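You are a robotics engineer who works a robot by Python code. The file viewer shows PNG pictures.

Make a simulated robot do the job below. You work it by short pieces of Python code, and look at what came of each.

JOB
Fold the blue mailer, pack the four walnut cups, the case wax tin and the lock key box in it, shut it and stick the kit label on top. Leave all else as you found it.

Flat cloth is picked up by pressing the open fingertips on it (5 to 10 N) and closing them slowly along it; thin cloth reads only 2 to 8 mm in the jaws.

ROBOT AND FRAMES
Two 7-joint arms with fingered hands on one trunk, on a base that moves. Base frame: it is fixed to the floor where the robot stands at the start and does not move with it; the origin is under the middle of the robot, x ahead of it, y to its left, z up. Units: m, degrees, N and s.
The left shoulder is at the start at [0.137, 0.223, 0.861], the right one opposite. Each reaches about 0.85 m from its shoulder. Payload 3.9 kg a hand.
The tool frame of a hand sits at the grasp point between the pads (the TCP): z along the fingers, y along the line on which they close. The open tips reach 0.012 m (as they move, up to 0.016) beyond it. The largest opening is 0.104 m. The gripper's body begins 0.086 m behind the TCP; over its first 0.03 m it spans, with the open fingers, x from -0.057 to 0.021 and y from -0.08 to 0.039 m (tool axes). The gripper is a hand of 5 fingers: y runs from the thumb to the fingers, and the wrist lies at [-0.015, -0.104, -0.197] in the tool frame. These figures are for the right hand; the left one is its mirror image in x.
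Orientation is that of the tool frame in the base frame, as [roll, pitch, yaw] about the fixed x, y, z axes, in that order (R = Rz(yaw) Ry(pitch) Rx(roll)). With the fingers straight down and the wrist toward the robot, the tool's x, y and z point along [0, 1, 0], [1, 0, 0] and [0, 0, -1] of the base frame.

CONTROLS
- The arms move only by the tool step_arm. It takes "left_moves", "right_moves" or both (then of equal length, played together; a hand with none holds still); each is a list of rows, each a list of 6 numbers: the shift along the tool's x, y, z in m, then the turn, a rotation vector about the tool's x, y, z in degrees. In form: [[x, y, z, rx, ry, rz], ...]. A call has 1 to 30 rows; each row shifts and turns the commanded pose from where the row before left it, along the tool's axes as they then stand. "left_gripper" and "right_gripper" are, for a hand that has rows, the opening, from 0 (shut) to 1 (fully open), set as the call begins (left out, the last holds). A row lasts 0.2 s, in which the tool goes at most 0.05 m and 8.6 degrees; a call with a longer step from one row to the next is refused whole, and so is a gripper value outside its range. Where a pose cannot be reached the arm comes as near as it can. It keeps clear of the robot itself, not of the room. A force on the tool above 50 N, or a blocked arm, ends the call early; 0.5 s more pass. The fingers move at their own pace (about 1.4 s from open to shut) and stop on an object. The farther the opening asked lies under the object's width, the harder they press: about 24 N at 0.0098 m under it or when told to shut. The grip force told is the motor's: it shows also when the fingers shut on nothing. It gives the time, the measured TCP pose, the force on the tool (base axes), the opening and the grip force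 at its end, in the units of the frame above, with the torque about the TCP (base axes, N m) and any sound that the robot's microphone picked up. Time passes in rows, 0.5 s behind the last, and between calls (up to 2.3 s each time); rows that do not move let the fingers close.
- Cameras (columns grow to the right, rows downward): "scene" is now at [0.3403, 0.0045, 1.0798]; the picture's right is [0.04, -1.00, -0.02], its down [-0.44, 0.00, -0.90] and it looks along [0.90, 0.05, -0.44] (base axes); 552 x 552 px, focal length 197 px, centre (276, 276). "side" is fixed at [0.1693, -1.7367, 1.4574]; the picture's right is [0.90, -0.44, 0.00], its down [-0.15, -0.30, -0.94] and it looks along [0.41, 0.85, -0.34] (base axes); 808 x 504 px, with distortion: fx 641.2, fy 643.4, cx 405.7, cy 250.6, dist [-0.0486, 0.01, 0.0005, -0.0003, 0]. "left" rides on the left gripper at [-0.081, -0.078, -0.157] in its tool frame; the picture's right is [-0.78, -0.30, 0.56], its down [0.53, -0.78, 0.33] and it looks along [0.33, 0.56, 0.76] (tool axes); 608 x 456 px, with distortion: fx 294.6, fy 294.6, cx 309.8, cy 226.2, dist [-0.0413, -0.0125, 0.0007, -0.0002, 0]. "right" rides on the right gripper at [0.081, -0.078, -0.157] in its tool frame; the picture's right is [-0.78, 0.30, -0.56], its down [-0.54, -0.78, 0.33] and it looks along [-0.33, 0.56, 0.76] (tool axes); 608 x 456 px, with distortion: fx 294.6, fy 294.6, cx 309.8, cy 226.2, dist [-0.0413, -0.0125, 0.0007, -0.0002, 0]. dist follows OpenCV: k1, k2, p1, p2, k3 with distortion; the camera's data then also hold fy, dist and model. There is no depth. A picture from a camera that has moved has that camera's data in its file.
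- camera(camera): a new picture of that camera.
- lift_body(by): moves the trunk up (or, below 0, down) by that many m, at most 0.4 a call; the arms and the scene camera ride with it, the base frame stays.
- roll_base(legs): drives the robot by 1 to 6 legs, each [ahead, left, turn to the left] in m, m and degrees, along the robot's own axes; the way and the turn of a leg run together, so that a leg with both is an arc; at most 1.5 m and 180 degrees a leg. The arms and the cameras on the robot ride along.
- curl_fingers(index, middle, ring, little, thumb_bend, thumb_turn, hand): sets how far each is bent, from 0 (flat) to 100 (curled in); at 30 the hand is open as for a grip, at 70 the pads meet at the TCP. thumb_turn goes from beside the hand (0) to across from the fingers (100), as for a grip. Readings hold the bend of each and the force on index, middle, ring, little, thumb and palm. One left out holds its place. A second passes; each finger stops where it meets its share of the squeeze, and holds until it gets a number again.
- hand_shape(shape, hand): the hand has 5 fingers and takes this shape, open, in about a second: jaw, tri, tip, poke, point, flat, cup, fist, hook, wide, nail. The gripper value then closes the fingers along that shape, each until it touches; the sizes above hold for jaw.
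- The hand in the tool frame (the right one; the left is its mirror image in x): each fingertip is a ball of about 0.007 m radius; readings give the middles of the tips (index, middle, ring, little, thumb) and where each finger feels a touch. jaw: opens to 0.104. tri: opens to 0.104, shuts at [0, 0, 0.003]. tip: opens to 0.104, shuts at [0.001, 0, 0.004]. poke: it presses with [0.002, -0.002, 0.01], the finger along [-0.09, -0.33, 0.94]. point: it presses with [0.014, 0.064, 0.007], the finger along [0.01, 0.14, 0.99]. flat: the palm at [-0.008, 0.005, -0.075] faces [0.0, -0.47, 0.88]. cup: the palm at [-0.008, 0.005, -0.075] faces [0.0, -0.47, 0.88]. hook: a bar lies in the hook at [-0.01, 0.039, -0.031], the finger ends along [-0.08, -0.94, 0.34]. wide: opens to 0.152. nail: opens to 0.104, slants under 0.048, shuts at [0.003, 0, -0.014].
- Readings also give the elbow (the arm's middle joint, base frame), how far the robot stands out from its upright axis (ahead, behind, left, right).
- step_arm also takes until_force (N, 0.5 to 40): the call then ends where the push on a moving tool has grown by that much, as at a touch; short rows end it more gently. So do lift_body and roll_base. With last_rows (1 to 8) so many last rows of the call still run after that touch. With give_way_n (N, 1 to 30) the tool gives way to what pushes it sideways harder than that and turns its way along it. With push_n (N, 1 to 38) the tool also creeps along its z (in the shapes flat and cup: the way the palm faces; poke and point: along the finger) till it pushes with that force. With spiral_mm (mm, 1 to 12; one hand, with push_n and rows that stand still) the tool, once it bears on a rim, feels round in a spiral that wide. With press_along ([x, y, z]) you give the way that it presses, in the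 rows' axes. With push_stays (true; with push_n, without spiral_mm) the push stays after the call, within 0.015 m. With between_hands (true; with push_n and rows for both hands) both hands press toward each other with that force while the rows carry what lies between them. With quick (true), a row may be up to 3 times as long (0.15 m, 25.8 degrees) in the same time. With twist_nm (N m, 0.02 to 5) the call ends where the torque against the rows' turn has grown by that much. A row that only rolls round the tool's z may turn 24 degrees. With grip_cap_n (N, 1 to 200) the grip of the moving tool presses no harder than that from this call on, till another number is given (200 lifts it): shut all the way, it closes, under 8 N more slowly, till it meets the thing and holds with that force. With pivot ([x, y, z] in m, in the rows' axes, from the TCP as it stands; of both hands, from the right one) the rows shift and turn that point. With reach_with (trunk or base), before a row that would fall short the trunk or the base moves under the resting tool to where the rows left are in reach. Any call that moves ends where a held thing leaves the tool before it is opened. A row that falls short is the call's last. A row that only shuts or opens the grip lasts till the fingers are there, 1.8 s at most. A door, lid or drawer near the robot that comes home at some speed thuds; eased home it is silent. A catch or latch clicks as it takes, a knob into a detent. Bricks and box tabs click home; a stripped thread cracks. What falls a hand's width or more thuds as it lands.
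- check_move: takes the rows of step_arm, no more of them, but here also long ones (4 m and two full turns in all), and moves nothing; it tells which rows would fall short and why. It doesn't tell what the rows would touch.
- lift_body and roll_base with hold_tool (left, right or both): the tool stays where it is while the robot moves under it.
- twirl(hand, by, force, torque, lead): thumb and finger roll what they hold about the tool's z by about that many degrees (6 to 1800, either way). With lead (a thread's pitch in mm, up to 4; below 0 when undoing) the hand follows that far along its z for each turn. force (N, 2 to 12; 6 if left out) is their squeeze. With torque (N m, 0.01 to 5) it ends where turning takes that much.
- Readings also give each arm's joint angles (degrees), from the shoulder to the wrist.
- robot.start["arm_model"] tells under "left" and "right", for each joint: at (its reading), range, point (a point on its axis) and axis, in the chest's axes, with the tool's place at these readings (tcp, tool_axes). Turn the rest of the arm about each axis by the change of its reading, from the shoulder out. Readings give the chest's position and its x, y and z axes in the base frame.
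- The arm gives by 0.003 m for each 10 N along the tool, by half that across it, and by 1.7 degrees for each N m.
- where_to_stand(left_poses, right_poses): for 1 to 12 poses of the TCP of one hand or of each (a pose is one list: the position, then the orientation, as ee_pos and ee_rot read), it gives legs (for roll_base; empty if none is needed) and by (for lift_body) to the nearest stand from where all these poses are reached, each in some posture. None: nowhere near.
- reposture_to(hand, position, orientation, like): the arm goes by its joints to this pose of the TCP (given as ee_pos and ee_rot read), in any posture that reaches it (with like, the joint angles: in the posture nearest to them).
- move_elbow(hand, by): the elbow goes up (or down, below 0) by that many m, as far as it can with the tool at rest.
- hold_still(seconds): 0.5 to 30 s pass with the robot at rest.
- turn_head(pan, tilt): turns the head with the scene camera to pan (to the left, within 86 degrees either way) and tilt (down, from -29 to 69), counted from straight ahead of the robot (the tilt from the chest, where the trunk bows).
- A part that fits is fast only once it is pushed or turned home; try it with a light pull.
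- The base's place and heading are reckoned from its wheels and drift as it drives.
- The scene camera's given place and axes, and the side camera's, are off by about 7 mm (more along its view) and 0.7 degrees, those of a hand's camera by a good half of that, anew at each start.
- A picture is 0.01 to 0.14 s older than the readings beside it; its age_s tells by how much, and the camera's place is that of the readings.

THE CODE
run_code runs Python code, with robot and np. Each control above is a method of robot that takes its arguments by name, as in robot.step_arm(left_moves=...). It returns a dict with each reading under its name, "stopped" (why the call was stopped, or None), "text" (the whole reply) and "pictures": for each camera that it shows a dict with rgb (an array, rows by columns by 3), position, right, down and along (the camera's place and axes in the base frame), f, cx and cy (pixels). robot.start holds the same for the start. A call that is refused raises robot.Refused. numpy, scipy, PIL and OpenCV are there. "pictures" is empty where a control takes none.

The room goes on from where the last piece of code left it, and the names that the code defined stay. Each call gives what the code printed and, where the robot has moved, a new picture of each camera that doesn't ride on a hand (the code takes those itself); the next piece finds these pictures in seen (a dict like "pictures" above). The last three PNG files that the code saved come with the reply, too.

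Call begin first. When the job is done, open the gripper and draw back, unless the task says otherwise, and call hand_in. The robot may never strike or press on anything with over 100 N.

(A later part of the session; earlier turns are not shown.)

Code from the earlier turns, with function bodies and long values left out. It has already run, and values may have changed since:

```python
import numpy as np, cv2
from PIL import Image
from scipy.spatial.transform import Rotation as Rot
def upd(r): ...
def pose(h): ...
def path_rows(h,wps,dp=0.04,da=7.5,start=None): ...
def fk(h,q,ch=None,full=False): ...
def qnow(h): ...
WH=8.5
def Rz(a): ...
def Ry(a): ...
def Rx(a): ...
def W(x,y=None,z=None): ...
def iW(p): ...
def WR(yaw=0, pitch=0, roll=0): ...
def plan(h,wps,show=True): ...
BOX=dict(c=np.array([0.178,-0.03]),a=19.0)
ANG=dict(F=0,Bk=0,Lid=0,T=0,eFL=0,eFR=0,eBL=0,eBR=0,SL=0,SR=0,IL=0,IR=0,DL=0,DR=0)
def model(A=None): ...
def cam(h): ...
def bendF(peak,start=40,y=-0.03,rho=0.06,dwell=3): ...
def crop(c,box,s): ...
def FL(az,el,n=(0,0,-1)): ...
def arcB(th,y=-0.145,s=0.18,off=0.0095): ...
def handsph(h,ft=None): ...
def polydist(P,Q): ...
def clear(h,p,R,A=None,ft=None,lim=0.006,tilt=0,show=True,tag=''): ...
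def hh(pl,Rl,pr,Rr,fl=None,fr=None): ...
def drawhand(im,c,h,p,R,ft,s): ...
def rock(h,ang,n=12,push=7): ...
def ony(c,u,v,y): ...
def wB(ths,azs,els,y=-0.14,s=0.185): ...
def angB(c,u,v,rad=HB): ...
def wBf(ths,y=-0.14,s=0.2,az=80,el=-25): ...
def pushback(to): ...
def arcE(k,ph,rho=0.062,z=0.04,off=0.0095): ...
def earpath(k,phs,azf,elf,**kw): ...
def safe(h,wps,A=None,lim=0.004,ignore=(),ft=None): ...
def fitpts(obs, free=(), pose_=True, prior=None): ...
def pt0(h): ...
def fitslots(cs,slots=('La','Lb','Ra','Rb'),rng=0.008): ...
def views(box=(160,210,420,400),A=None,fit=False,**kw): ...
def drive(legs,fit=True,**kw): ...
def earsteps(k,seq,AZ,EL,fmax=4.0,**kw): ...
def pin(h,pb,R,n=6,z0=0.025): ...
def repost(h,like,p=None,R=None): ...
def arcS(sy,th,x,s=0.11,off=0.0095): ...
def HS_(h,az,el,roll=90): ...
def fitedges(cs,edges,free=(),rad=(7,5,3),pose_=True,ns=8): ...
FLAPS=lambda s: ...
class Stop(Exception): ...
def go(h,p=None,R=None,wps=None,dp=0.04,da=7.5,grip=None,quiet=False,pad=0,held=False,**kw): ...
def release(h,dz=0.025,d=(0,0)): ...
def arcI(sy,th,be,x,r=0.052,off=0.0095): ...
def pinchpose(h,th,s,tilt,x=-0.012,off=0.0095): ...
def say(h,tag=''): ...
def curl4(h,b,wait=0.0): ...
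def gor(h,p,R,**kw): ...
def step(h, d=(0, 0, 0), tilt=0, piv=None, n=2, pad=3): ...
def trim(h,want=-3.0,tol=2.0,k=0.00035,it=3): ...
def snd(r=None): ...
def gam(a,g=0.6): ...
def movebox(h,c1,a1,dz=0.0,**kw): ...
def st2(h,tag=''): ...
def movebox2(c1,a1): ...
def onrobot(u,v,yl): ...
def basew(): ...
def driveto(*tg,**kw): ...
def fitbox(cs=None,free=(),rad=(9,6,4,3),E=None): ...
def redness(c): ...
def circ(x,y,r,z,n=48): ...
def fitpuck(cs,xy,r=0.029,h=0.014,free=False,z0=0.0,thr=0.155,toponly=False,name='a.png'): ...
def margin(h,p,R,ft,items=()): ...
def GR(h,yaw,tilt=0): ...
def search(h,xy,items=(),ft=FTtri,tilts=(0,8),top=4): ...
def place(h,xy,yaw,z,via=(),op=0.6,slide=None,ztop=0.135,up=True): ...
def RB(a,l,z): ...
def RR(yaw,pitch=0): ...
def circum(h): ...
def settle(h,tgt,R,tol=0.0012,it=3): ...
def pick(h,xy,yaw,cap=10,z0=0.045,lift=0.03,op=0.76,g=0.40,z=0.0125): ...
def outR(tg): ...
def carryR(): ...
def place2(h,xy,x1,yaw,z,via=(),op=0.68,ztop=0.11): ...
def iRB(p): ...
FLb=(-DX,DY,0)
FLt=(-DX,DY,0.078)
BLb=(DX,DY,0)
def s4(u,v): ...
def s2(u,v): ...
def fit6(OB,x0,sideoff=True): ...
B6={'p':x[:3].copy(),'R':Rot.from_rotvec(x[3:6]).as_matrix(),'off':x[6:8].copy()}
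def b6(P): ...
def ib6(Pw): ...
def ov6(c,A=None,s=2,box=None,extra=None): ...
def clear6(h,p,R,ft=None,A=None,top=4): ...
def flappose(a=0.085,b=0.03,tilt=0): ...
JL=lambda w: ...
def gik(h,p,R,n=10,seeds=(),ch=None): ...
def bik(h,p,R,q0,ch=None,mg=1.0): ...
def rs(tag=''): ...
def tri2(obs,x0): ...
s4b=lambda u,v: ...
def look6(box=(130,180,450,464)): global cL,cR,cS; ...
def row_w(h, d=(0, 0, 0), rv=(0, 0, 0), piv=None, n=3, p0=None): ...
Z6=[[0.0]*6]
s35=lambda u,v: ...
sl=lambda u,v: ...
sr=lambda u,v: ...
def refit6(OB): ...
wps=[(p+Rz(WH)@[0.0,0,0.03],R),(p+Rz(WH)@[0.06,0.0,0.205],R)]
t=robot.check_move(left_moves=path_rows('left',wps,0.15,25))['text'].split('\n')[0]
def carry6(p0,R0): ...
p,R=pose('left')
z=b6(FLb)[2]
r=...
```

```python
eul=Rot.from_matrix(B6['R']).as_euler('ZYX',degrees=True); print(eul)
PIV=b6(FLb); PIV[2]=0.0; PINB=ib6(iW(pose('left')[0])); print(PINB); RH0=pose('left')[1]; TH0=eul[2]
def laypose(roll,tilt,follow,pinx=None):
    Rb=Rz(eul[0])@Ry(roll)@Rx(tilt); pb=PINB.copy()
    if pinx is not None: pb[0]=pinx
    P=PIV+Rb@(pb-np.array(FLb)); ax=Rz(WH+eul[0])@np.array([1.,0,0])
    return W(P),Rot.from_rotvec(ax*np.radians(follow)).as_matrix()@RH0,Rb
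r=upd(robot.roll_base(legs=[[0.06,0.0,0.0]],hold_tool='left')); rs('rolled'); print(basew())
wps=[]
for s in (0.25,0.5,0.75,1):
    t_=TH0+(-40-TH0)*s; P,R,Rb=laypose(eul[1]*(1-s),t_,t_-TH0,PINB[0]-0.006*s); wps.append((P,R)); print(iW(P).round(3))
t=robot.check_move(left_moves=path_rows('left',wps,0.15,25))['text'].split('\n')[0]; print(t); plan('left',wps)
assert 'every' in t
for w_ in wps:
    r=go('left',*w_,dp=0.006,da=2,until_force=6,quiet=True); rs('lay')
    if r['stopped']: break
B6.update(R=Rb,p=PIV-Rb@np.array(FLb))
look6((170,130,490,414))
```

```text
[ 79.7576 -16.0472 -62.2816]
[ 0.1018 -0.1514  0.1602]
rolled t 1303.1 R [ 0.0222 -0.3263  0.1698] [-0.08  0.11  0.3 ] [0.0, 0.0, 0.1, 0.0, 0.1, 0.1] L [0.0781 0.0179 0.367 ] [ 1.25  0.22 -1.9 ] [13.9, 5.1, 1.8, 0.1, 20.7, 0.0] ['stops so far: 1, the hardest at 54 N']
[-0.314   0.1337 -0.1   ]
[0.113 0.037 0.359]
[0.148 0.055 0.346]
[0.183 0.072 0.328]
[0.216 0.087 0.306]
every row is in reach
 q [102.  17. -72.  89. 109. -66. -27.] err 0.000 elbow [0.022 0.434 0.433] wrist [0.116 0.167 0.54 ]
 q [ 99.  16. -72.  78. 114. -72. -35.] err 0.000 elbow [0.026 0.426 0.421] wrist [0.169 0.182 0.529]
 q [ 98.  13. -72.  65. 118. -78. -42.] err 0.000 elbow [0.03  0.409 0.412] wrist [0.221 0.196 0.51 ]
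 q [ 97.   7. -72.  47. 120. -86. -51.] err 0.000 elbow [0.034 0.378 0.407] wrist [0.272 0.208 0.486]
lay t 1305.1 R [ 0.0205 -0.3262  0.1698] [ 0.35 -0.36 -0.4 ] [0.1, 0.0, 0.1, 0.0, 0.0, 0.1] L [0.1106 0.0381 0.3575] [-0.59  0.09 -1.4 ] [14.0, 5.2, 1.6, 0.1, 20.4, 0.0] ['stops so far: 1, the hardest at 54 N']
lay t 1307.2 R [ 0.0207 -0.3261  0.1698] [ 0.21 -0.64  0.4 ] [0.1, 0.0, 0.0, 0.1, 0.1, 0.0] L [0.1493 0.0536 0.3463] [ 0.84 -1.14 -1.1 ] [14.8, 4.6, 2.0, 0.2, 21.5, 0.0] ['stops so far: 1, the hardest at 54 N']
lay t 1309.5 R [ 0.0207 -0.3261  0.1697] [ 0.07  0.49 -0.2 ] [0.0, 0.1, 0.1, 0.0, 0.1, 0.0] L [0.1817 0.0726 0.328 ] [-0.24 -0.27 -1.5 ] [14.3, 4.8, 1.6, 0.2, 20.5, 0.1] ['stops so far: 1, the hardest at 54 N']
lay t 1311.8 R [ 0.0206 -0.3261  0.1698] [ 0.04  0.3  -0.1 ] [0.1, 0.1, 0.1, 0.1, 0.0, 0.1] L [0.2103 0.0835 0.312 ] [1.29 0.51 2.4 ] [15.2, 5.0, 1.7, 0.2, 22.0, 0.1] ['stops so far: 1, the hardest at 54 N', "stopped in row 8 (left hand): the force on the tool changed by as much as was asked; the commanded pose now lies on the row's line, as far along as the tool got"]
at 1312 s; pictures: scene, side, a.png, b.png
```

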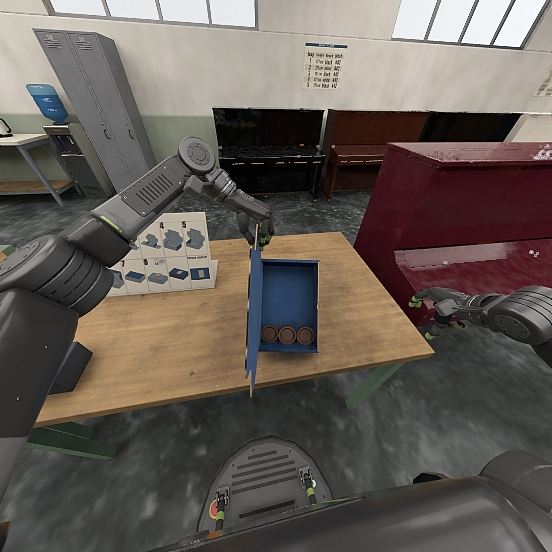

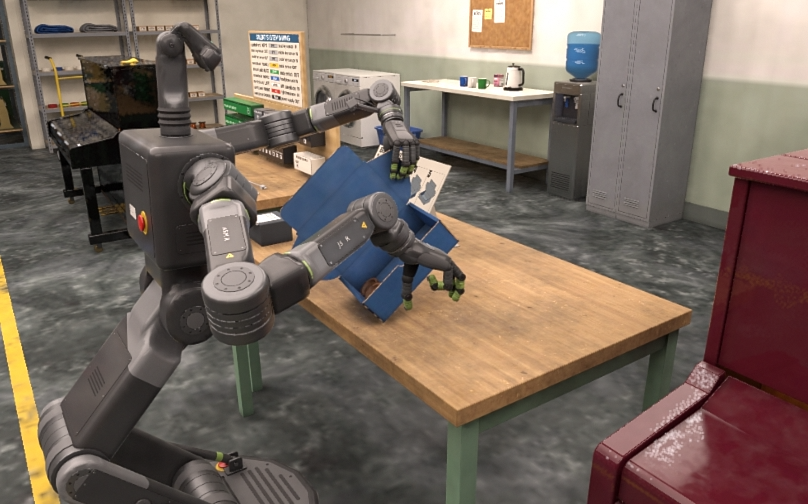

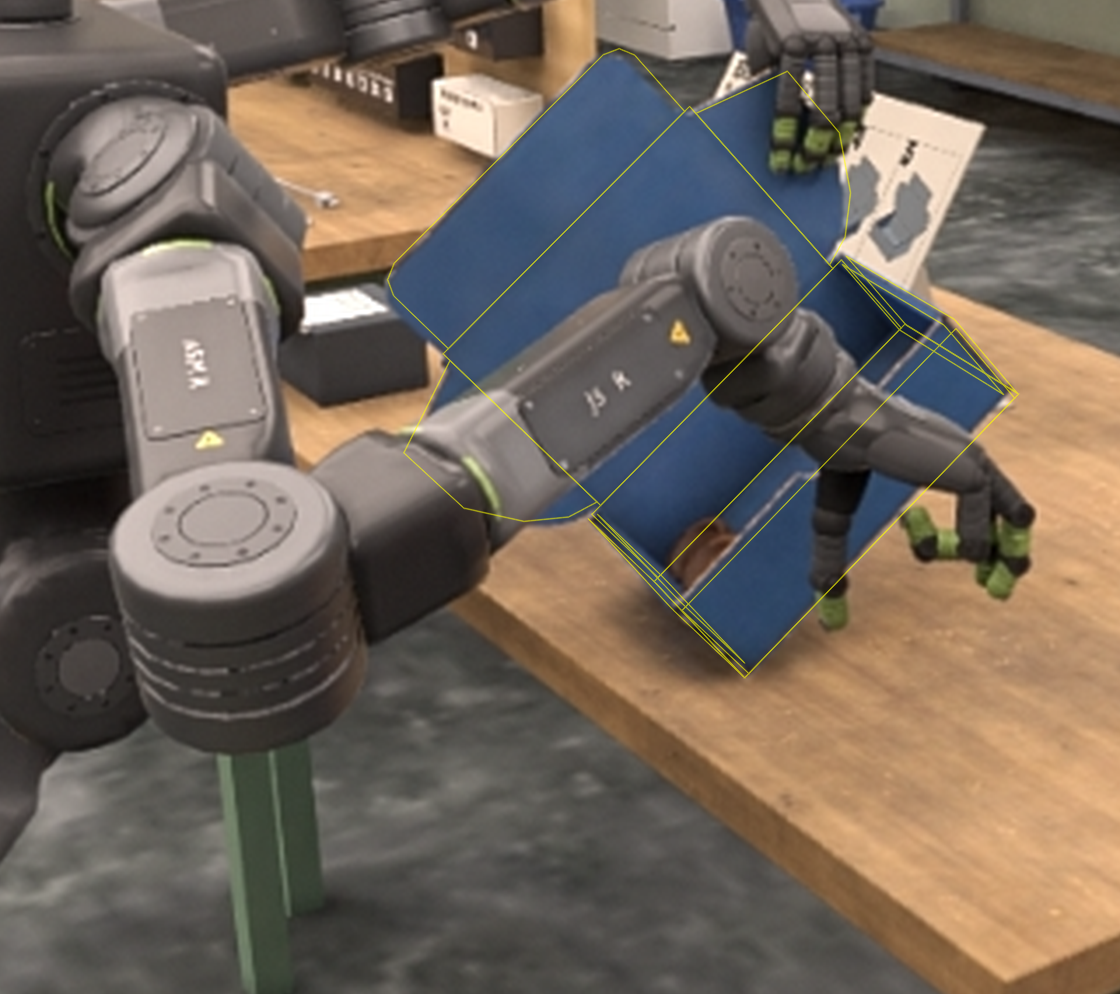

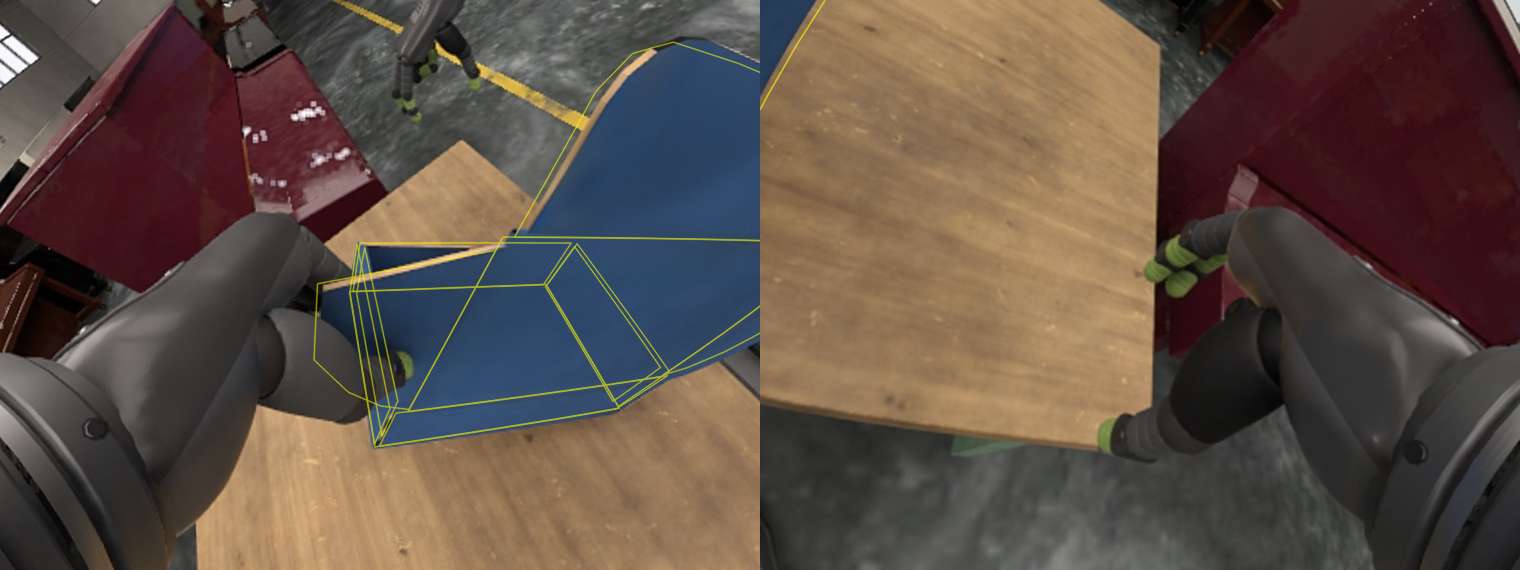

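```python
def armclear():
    # least distance of the left forearm, wrist and camera from the lid, and of the wrist from the card
    p,R,pts,_=fk('left',qnow('left'),full=True); P=ib6(iW(np.linspace(pts[3],pts[5],8))); M=model()
    return round(min(polydist(P,M[k]).min() for k in ('T','Lid','DL','DR'))-0.05,3), iW(pts[5]).round(3)
q=Rz(-eul[0])@(iW(pose('left')[0])-PIV); print(q); RAD=np.hypot(q[1],q[2])+0.001; QX=q[0]; A0=np.degrees(np.arctan2(0.160,0.2854)); print(RAD,np.degrees(np.arctan2(q[2],-q[1]))-A0)
RH1=pose('left')[1]
def lay2(tilt,follow,dr=0):
    a=np.radians(tilt+A0); P=PIV+Rz(eul[0])@np.array([QX,-(RAD+dr)*np.cos(a),(RAD+dr)*np.sin(a)]); ax=Rz(WH+eul[0])@np.array([1.,0,0])
    return W(P),Rot.from_rotvec(ax*np.radians(follow)).as_matrix()@RH1
def set6(tilt): Rb=Rz(eul[0])@Rx(-tilt); B6.update(R=Rb,p=PIV-Rb@np.array(FLb))
r=upd(robot.roll_base(legs=[[0.095,0.0,0.0]],hold_tool='left')); rs('rolled'); print(basew())
wps=[lay2(t_,f_) for t_,f_ in ((36,4),(30,8),(24,11),(18,13))]
t=robot.check_move(left_moves=path_rows('left',wps,0.15,25))['text'].split('\n')[0]; print(t); plan('left',wps)
assert 'every' in t
for w_,t_ in zip(wps,(36,30,24,18)):
    r=go('left',*w_,dp=0.006,da=2,until_force=8,quiet=True); rs('lay'); set6(t_); print(armclear())
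    if r['stopped']: break
look6((200,130,520,414))
```

```text
[ 0.1793 -0.1105  0.312 ]
0.33199742243044605 41.218110882874605
rolled t 1314.3 R [ 0.1162 -0.3255  0.1689] [-0.67 -0.41  0.3 ] [0.1, 0.0, 0.0, 0.0, 0.0, 0.0] L [0.2098 0.0822 0.3115] [1.23 0.12 2.  ] [15.2, 5.0, 1.6, 0.3, 22.3, 0.1] ['stops so far: 1, the hardest at 54 N']
[-0.2182  0.1365  0.2   ]
left hand would fall short: row 4 (row 4: the arm is stretched; short by 0.007 m and 0.0 degrees; the last pose is in reach with the trunk moved by -0.05 m; with reach_with the robot looks for a place from which the rows are in reach)
 q [ 93.  15. -71.  71. 119. -80. -35.] err 0.000 elbow [0.124 0.423 0.385] wrist [0.304 0.198 0.479]
 q [ 93.   8. -71.  56. 121. -85. -42.] err 0.000 elbow [0.129 0.387 0.383] wrist [0.346 0.19  0.459]
 q [ 93.   0. -72.  37. 121. -91. -50.] err 0.000 elbow [0.13  0.341 0.384] wrist [0.384 0.184 0.437]
 q [ 95. -13. -73.   8. 121. -97. -64.] err 0.009 elbow [0.117 0.268 0.394] wrist [0.407 0.181 0.413]
Traceback (most recent call last):
  File "code190", line 14, in <module>
    assert 'every' in t
           ^^^^^^^^^^^^
AssertionError
at 1314 s; pictures: scene, side
```

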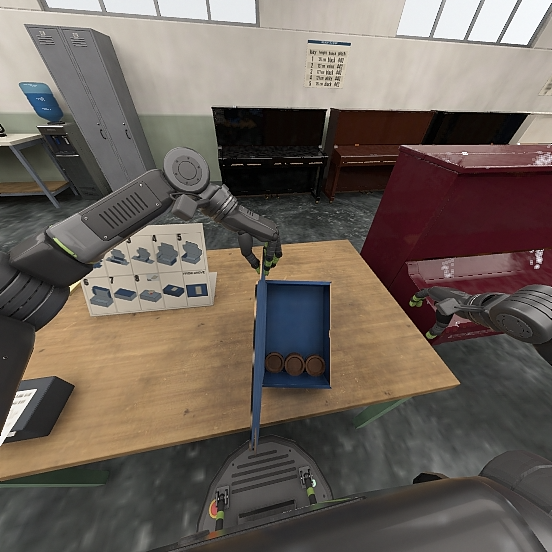

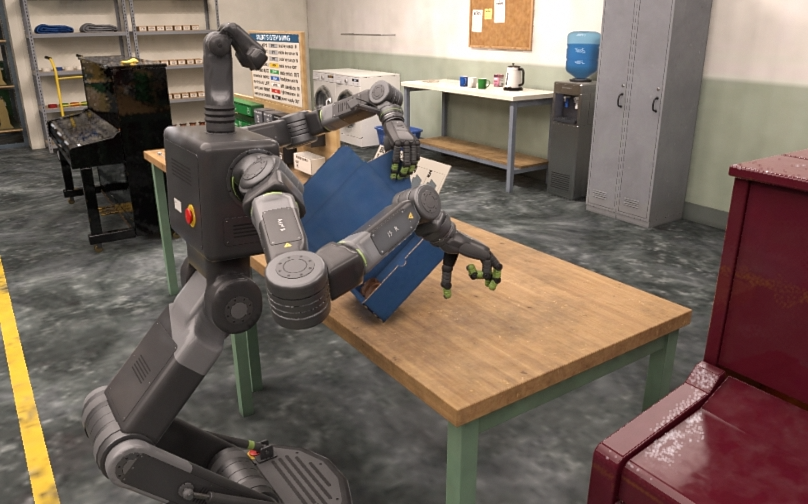

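```python
for f_ in (0,8,15):
    set6(0); print(f_,clear6('left',*lay2(0,f_),top=8))
set6(41)
r=upd(robot.step_arm(left_moves=Z6*3,left_gripper=0.0,grip_cap_n=12)); rs('cap')
wps=[lay2(t_,f_) for t_,f_ in ((36,2),(30,4),(24,6))]
t=robot.check_move(left_moves=path_rows('left',wps,0.15,25))['text'].split('\n')[0]; print(t)
assert 'every' in t
for w_,t_ in zip(wps,(36,30,24)):
    r=go('left',*w_,dp=0.006,da=2,until_force=8,quiet=True); rs('lay'); set6(t_); print(armclear())
    if r['stopped']: break
print(b6(model()['T']).round(3))
look6((200,130,520,414))
```

```text
0 [('DR-ringtip', -9), ('DR-middletip', -8), ('DR-indextip', -8), ('DR-ring', -7), ('DR-middle', -5), ('DR-index', -4), ('DR-thumbtip', 2), ('DR-little', 6)]
8 [('DR-ringtip', -9), ('DR-middletip', -8), ('DR-indextip', -8), ('DR-ring', -7), ('DR-middle', -5), ('DR-index', -4), ('DR-thumbtip', 2), ('DR-littletip', 7)]
15 [('DR-ringtip', -9), ('DR-middletip', -8), ('DR-indextip', -8), ('DR-ring', -7), ('DR-middle', -5), ('DR-index', -4), ('DR-thumbtip', 2), ('DR-littletip', 7)]
cap t 1315.3 R [ 0.1156 -0.3259  0.1695] [ 0.13 -0.07 -0.19] [0.0, 0.0, 0.0, 0.0, 0.0, 0.1] L [0.2077 0.0832 0.3123] [0.94 0.09 1.37] [11.0, 1.0, 0.3, 0.4, 12.6, 0.0] ['stops so far: 1, the hardest at 54 N']
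every row is in reach
lay t 1317.2 R [ 0.1157 -0.3259  0.1695] [ 0.1   0.69 -0.3 ] [0.1, 0.1, 0.0, 0.1, 0.1, 0.0] L [0.2386 0.0783 0.3001] [-0.45 -0.34 -0.5 ] [11.3, 0.9, 0.6, 0.3, 12.2, 0.0] ['stops so far: 1, the hardest at 54 N']
(np.float64(0.131), array([0.295, 0.198, 0.48 ]))
lay t 1319.1 R [ 0.1158 -0.326   0.1694] [0.47 0.44 0.4 ] [0.2, 0.0, 0.1, 0.1, 0.0, 0.1] L [0.2701 0.0726 0.2849] [-0.61 -0.01 -1.  ] [7.4, 1.6, 1.2, 0.1, 10.4, 0.0] ['stops so far: 1, the hardest at 54 N']
(np.float64(0.132), array([0.332, 0.193, 0.463]))
lay t 1321.0 R [ 0.116  -0.3258  0.1694] [-0.48 -0.53  0.2 ] [0.1, 0.1, 0.0, 0.0, 0.0, 0.0] L [0.2948 0.0691 0.2671] [-0.24  0.44  1.3 ] [6.7, 2.0, 1.7, 0.3, 10.7, 0.1] ['stops so far: 1, the hardest at 54 N']
(np.float64(0.131), array([0.365, 0.186, 0.444]))
[[ 0.019  0.118  0.232]
 [-0.003  0.123  0.283]
 [-0.003  0.123  0.295]
 [ 0.005  0.122  0.304]
 [ 0.185  0.089  0.385]
 [ 0.197  0.087  0.385]
 [ 0.206  0.085  0.377]
 [ 0.228  0.081  0.327]]
at 1321 s; pictures: scene, side, a.png, b.png
```

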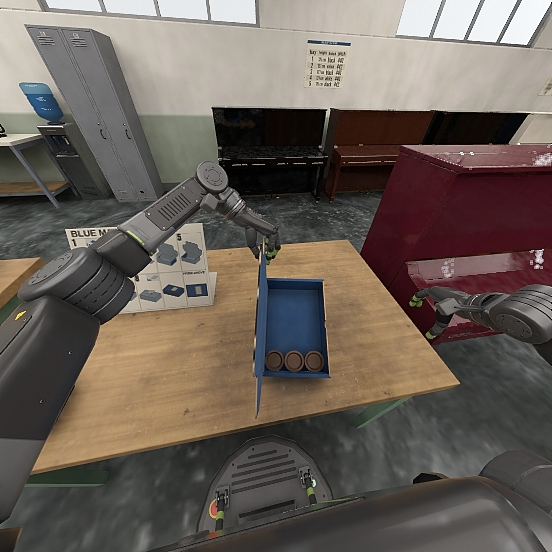

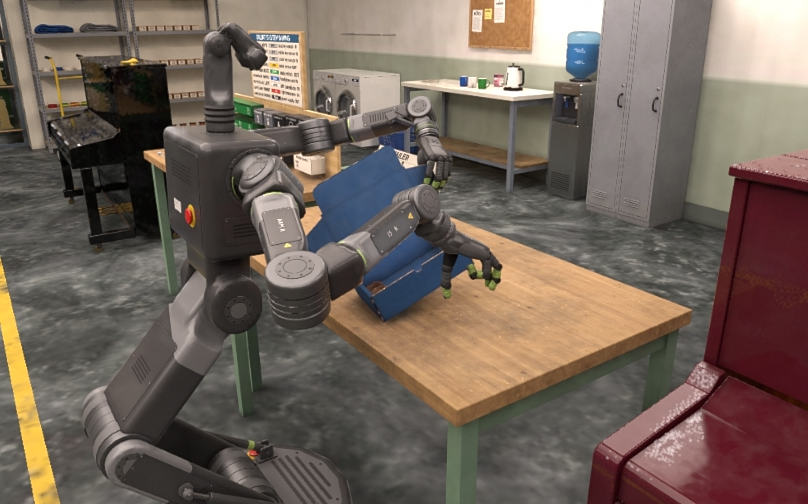

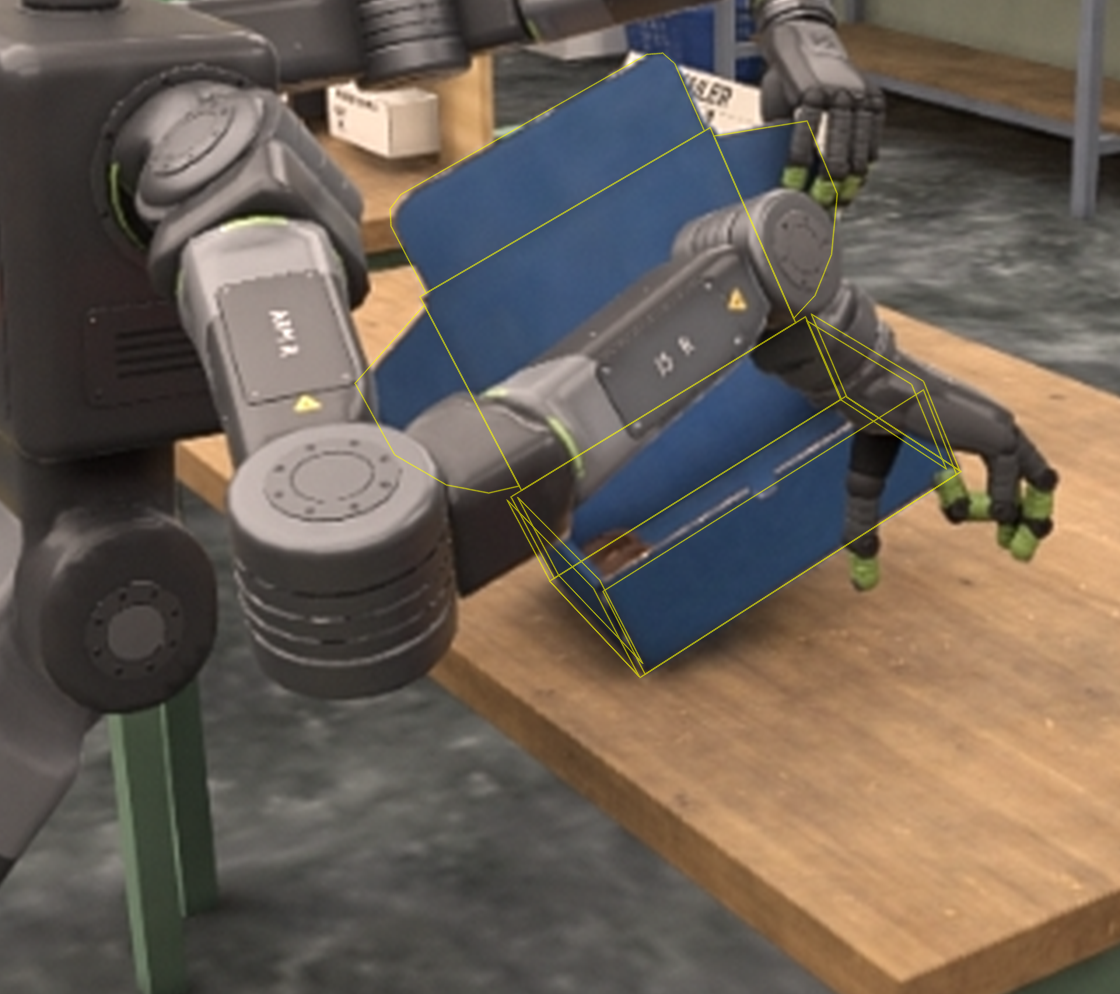

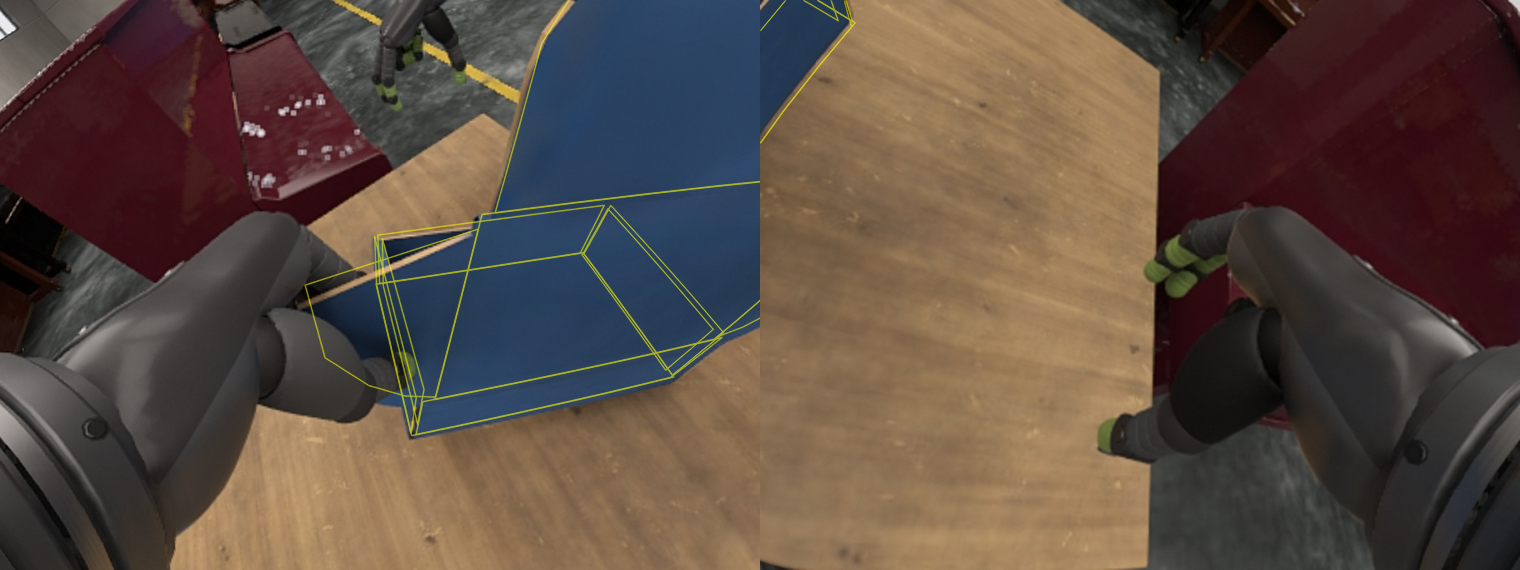

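```python
r=upd(robot.roll_base(legs=[[0.075,0.0,0.0]],hold_tool='left')); rs('rolled'); print(basew())
TT=((18,8),(12,9),(6,10),(2,10),(-0.5,10))
wps=[lay2(t_,f_) for t_,f_ in TT]
t=robot.check_move(left_moves=path_rows('left',wps,0.15,25))['text'].split('\n')[0]; print(t); plan('left',wps)
assert 'every' in t
for w_,(t_,f_) in zip(wps,TT):
    r=go('left',*w_,dp=0.006 if t_>3 else 0.003,da=2,until_force=6 if t_>3 else 3,quiet=True); rs('lay'); set6(max(t_,0)); print(armclear())
    if r['stopped']: break
look6((230,130,550,414))
```

```text
rolled t 1323.2 R [ 0.1867 -0.3257  0.1699] [-0.15 -0.99 -0.8 ] [0.0, 0.1, 0.0, 0.0, 0.0, 0.1] L [0.2929 0.0694 0.2684] [1.18 0.43 1.1 ] [6.9, 1.4, 1.7, 0.3, 10.6, 0.1] ['stops so far: 1, the hardest at 54 N']
[-0.1463  0.1348  0.4   ]
every row is in reach
 q [ 88.  10. -73.  63. 118. -80. -40.] err 0.000 elbow [0.2   0.398 0.356] wrist [0.401 0.18  0.418]
 q [ 87.   6. -73.  53. 118. -82. -46.] err 0.000 elbow [0.201 0.372 0.349] wrist [0.428 0.176 0.392]
 q [ 86.   0. -74.  39. 118. -84. -54.] err 0.000 elbow [0.201 0.339 0.343] wrist [0.452 0.171 0.364]
 q [ 86.  -4. -74.  29. 118. -86. -60.] err 0.000 elbow [0.198 0.313 0.341] wrist [0.464 0.169 0.344]
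 q [ 86.  -9. -74.  19. 118. -88. -65.] err 0.000 elbow [0.194 0.287 0.343] wrist [0.472 0.168 0.332]
lay t 1325.4 R [ 0.1876 -0.3256  0.1703] [-0.24  0.44  0.2 ] [0.2, 0.1, 0.1, 0.1, 0.0, 0.1] L [0.3244 0.0631 0.2444] [ 0.25 -0.34  0.  ] [8.0, 1.0, 1.8, 0.5, 11.3, 0.0] ['stops so far: 1, the hardest at 54 N']
(np.float64(0.13), array([0.399, 0.179, 0.419]))
lay t 1327.3 R [ 0.1877 -0.3255  0.1703] [-0.28  0.14 -0.3 ] [0.0, 0.0, 0.0, 0.0, 0.0, 0.1] L [0.3464 0.059  0.2184] [-0.04  0.41 -0.9 ] [5.6, 1.6, 2.3, 0.3, 9.9, 0.0] ['stops so far: 1, the hardest at 54 N']
(np.float64(0.127), array([0.425, 0.175, 0.393]))
lay t 1329.2 R [ 0.1877 -0.3255  0.1703] [-0.37 -0.45 -0.4 ] [0.0, 0.1, 0.0, 0.0, 0.1, 0.0] L [0.3682 0.0546 0.1922] [-0.77 -0.39 -1.8 ] [8.2, 1.2, 1.5, 0.1, 10.7, 0.1] ['stops so far: 1, the hardest at 54 N']
(np.float64(0.117), array([0.45 , 0.171, 0.366]))
lay t 1331.1 R [ 0.1877 -0.3256  0.1702] [-0.07 -0.49  0.2 ] [0.0, 0.1, 0.0, 0.0, 0.0, 0.1] L [0.3817 0.0549 0.1724] [ 0.5   0.63 -1.4 ] [5.9, 1.8, 1.7, 0.5, 9.8, 0.0] ['stops so far: 1, the hardest at 54 N']
(np.float64(0.11), array([0.462, 0.17 , 0.345]))
lay t 1332.6 R [ 0.1876 -0.3255  0.1704] [-0.6  -0.62  0.2 ] [0.1, 0.0, 0.1, 0.0, 0.0, 0.0] L [0.3837 0.0524 0.1655] [-0.46  0.98  0.4 ] [6.1, 2.1, 1.6, 0.3, 9.9, 0.1] ['stops so far: 1, the hardest at 54 N', "stopped in row 5 (left hand): the force on the tool changed by as much as was asked; the commanded pose now lies on the row's line, as far along as the tool got"]
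(np.float64(0.104), array([0.465, 0.166, 0.339]))
at 1333 s; pictures: scene, side, a.png, b.png
```

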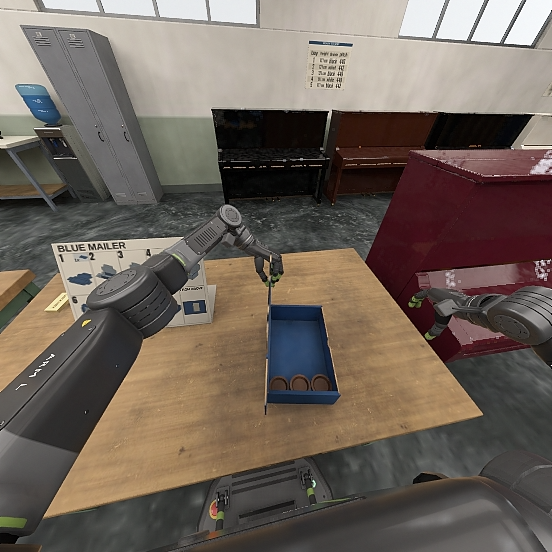

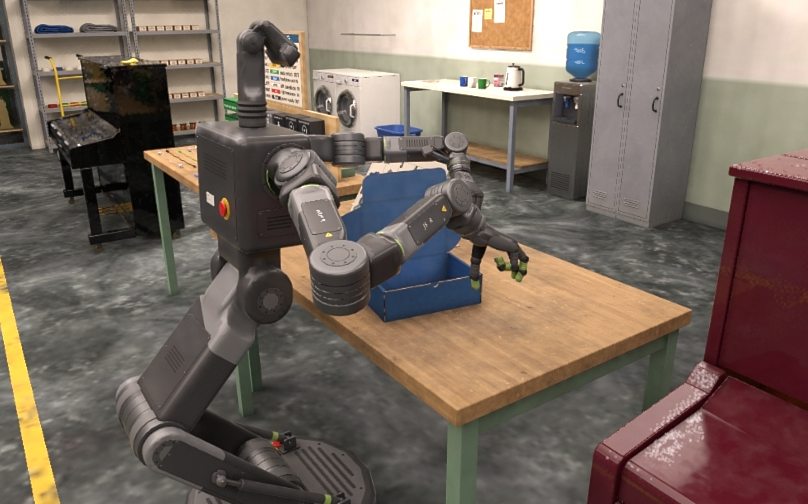

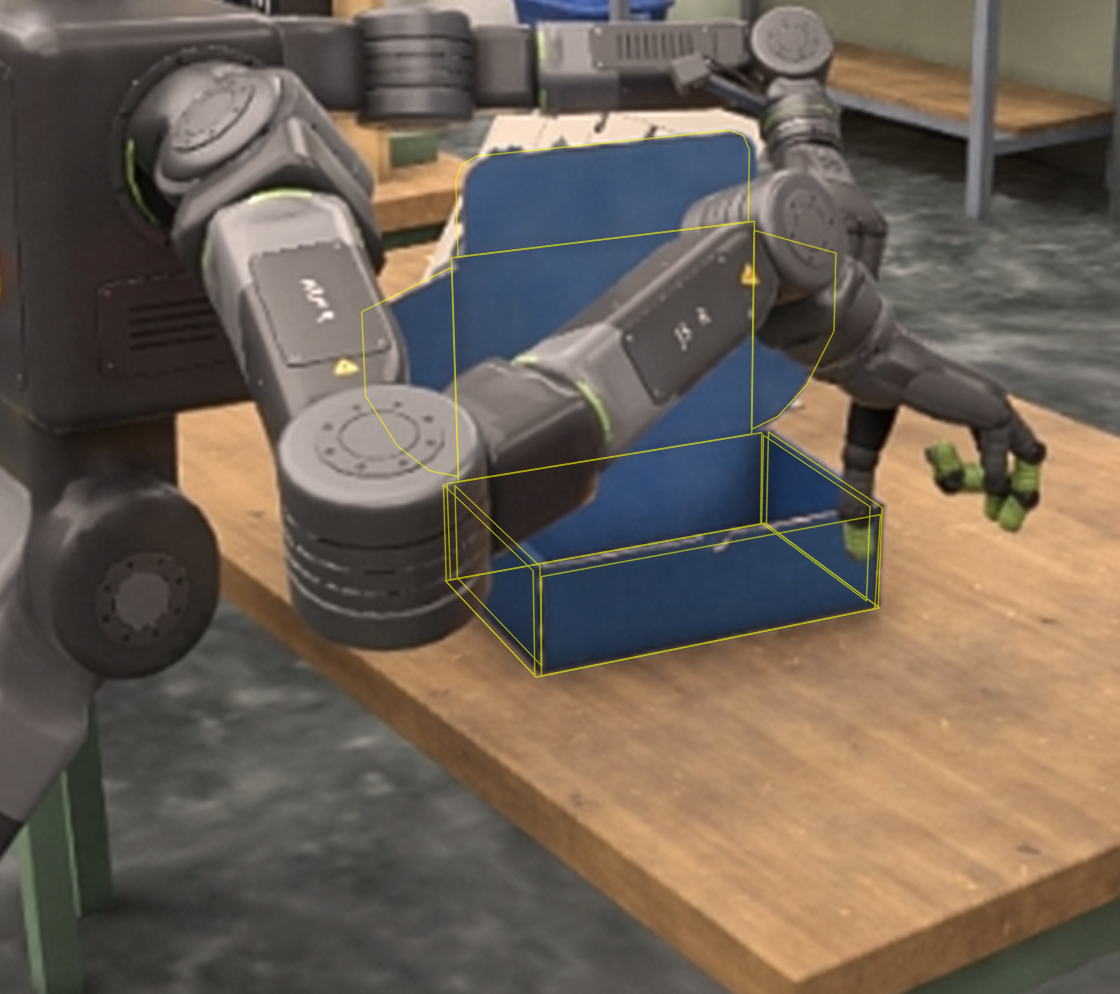

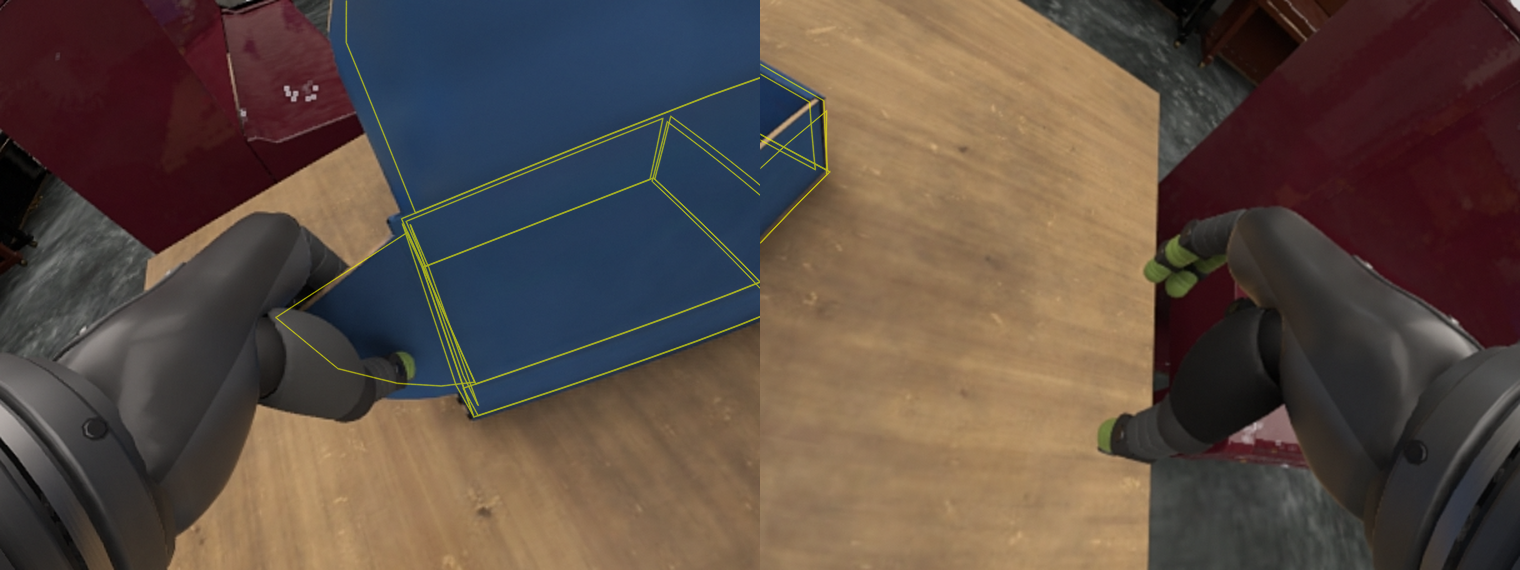

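```python
BOX.update(c=B6['p'][:2].copy(),a=float(eul[0])); ANG['DR']=-8; print(BOX)
r=upd(robot.step_arm(left_moves=Z6*4,left_gripper=0.45)); rs('open')
p,R=pose('left')
wps=[(p+Rz(WH)@[0.0,0.0,0.105],R),(W(0.36,0.16,0.30),R),(W(0.26,0.30,0.28),WR(-50,15))]
t=robot.check_move(left_moves=path_rows('left',wps,0.15,25))['text'].split('\n')[0]; print(t); plan('left',wps)
safe('left',wps,ignore=())
assert 'every' in t
gor('left',*wps[0],dp=0.01,quiet=True,until_force=4); rs('up')
look6((230,130,550,414))
```

```text
{'c': array([ 0.2171, -0.0105]), 'a': 79.75756550110499}
open t 1334.9 R [ 0.1877 -0.3255  0.1703] [ 0.17  0.09 -0.11] [0.0, 0.0, 0.1, 0.0, 0.0, 0.0] L [0.3842 0.0523 0.1653] [-0.21  0.    0.17] [0.1, 0.0, 0.0, 0.1, 0.0, 0.0] ['stops so far: 1, the hardest at 54 N']
every row is in reach
 q [ 96.  -8. -72.  21. 120. -94. -57.] err 0.000 elbow [0.195 0.293 0.401] wrist [0.468 0.167 0.443]
 q [ 94.  15. -70.  52. 123. -94. -47.] err 0.000 elbow [0.195 0.426 0.391] wrist [0.444 0.274 0.473]
 q [ 87.  71. -70. 128.  91. -51.   9.] err 0.000 elbow [-0.004  0.662  0.374] wrist [0.174 0.426 0.443]
up t 1339.5 R [ 0.1876 -0.3256  0.1703] [1.12 0.04 1.1 ] [0.0, 0.1, 0.0, 0.0, 0.0, 0.0] L [0.3846 0.0533 0.2719] [-0.24  0.44 -0.2 ] [0.1, 0.1, 0.0, 0.0, 0.0, 0.0] ['stops so far: 1, the hardest at 54 N']
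at 1340 s; pictures: scene, side, a.png, b.png
```

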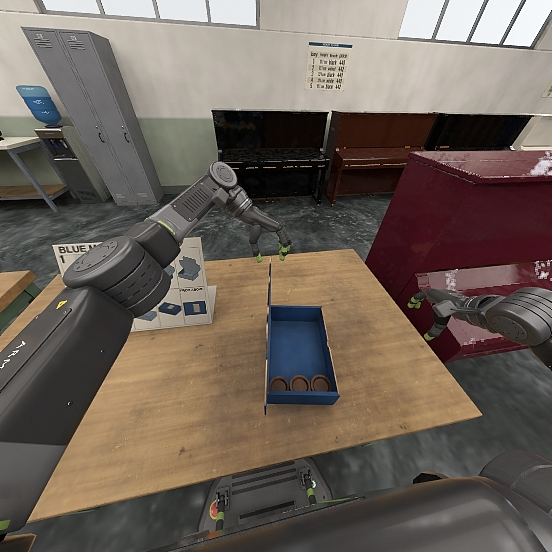

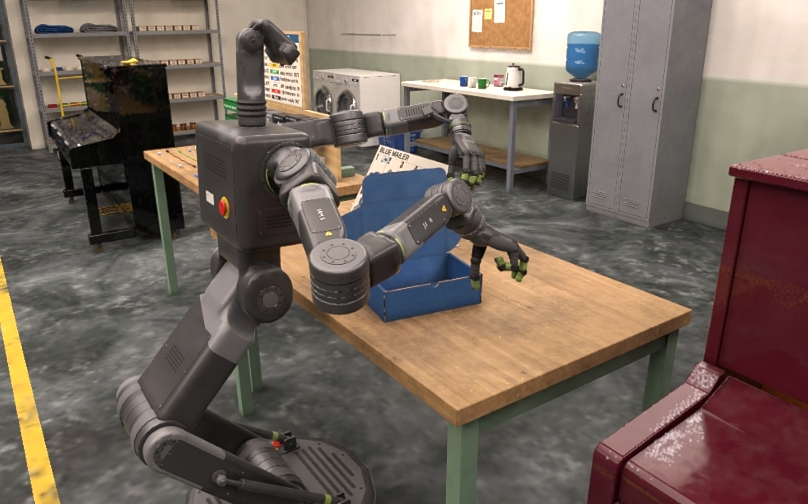

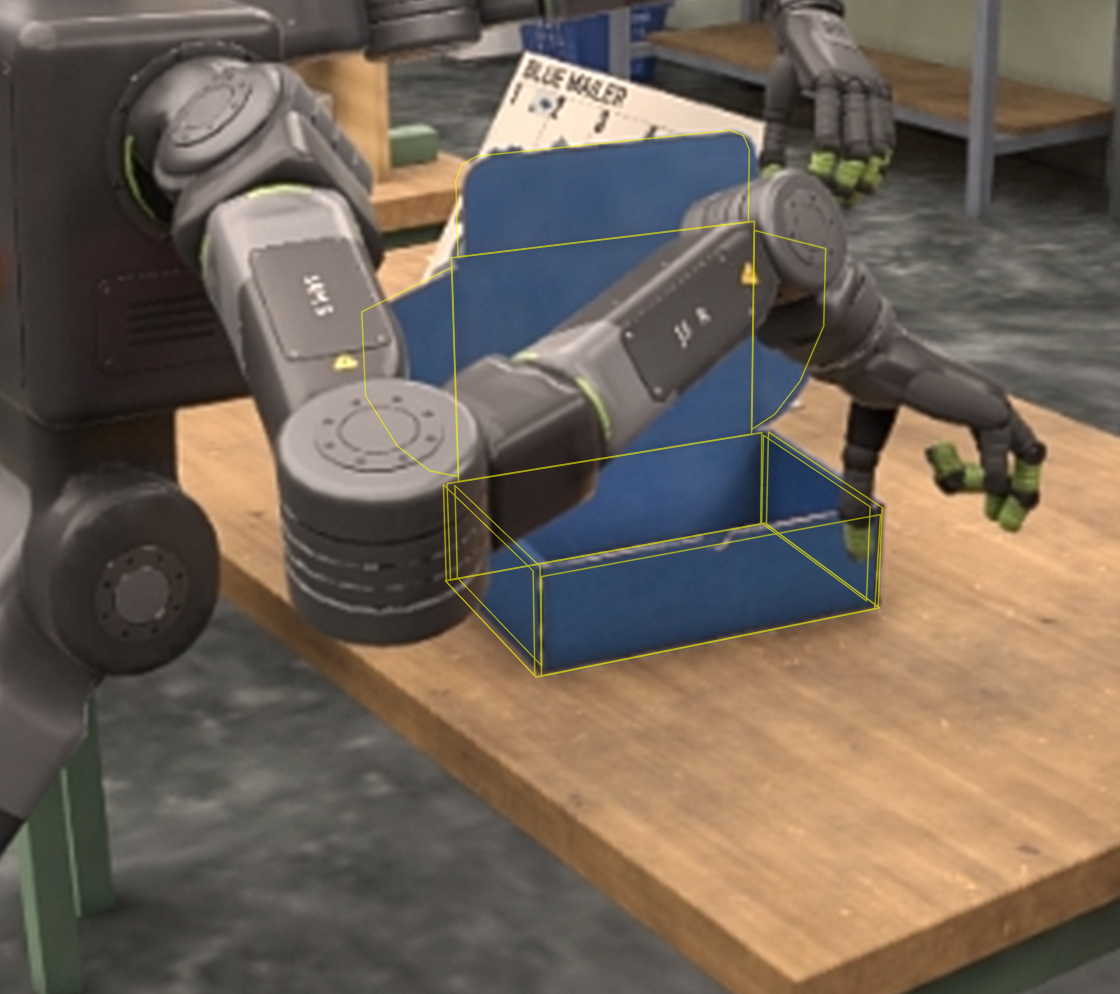

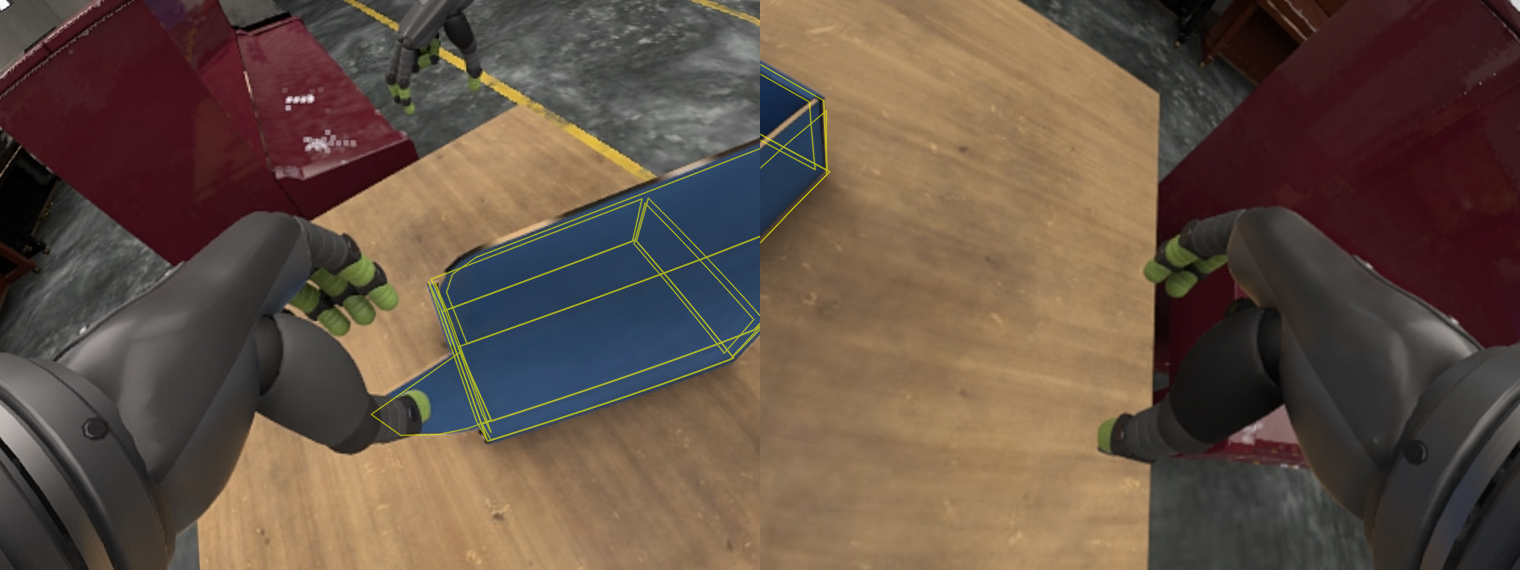

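```python
go('left',wps=wps[1:],dp=0.025,quiet=True)
upd(robot.turn_head(pan=-10,tilt=58))
c=cam('scene'); crop_=Image.fromarray(c['rgb']).crop((220,220,380,400)).resize((960,1080),Image.LANCZOS); crop_.save('c.png')
driveto((-0.33,0.135,0))
upd(robot.turn_head(pan=-10,tilt=45))
cs=views(box=(190,200,400,400))
```

```text
base [-0.327  0.138 -0.3  ] None ['stops so far: 1, the hardest at 54 N']
at 1348 s; pictures: scene, side, c.png, a.png, b.png
```

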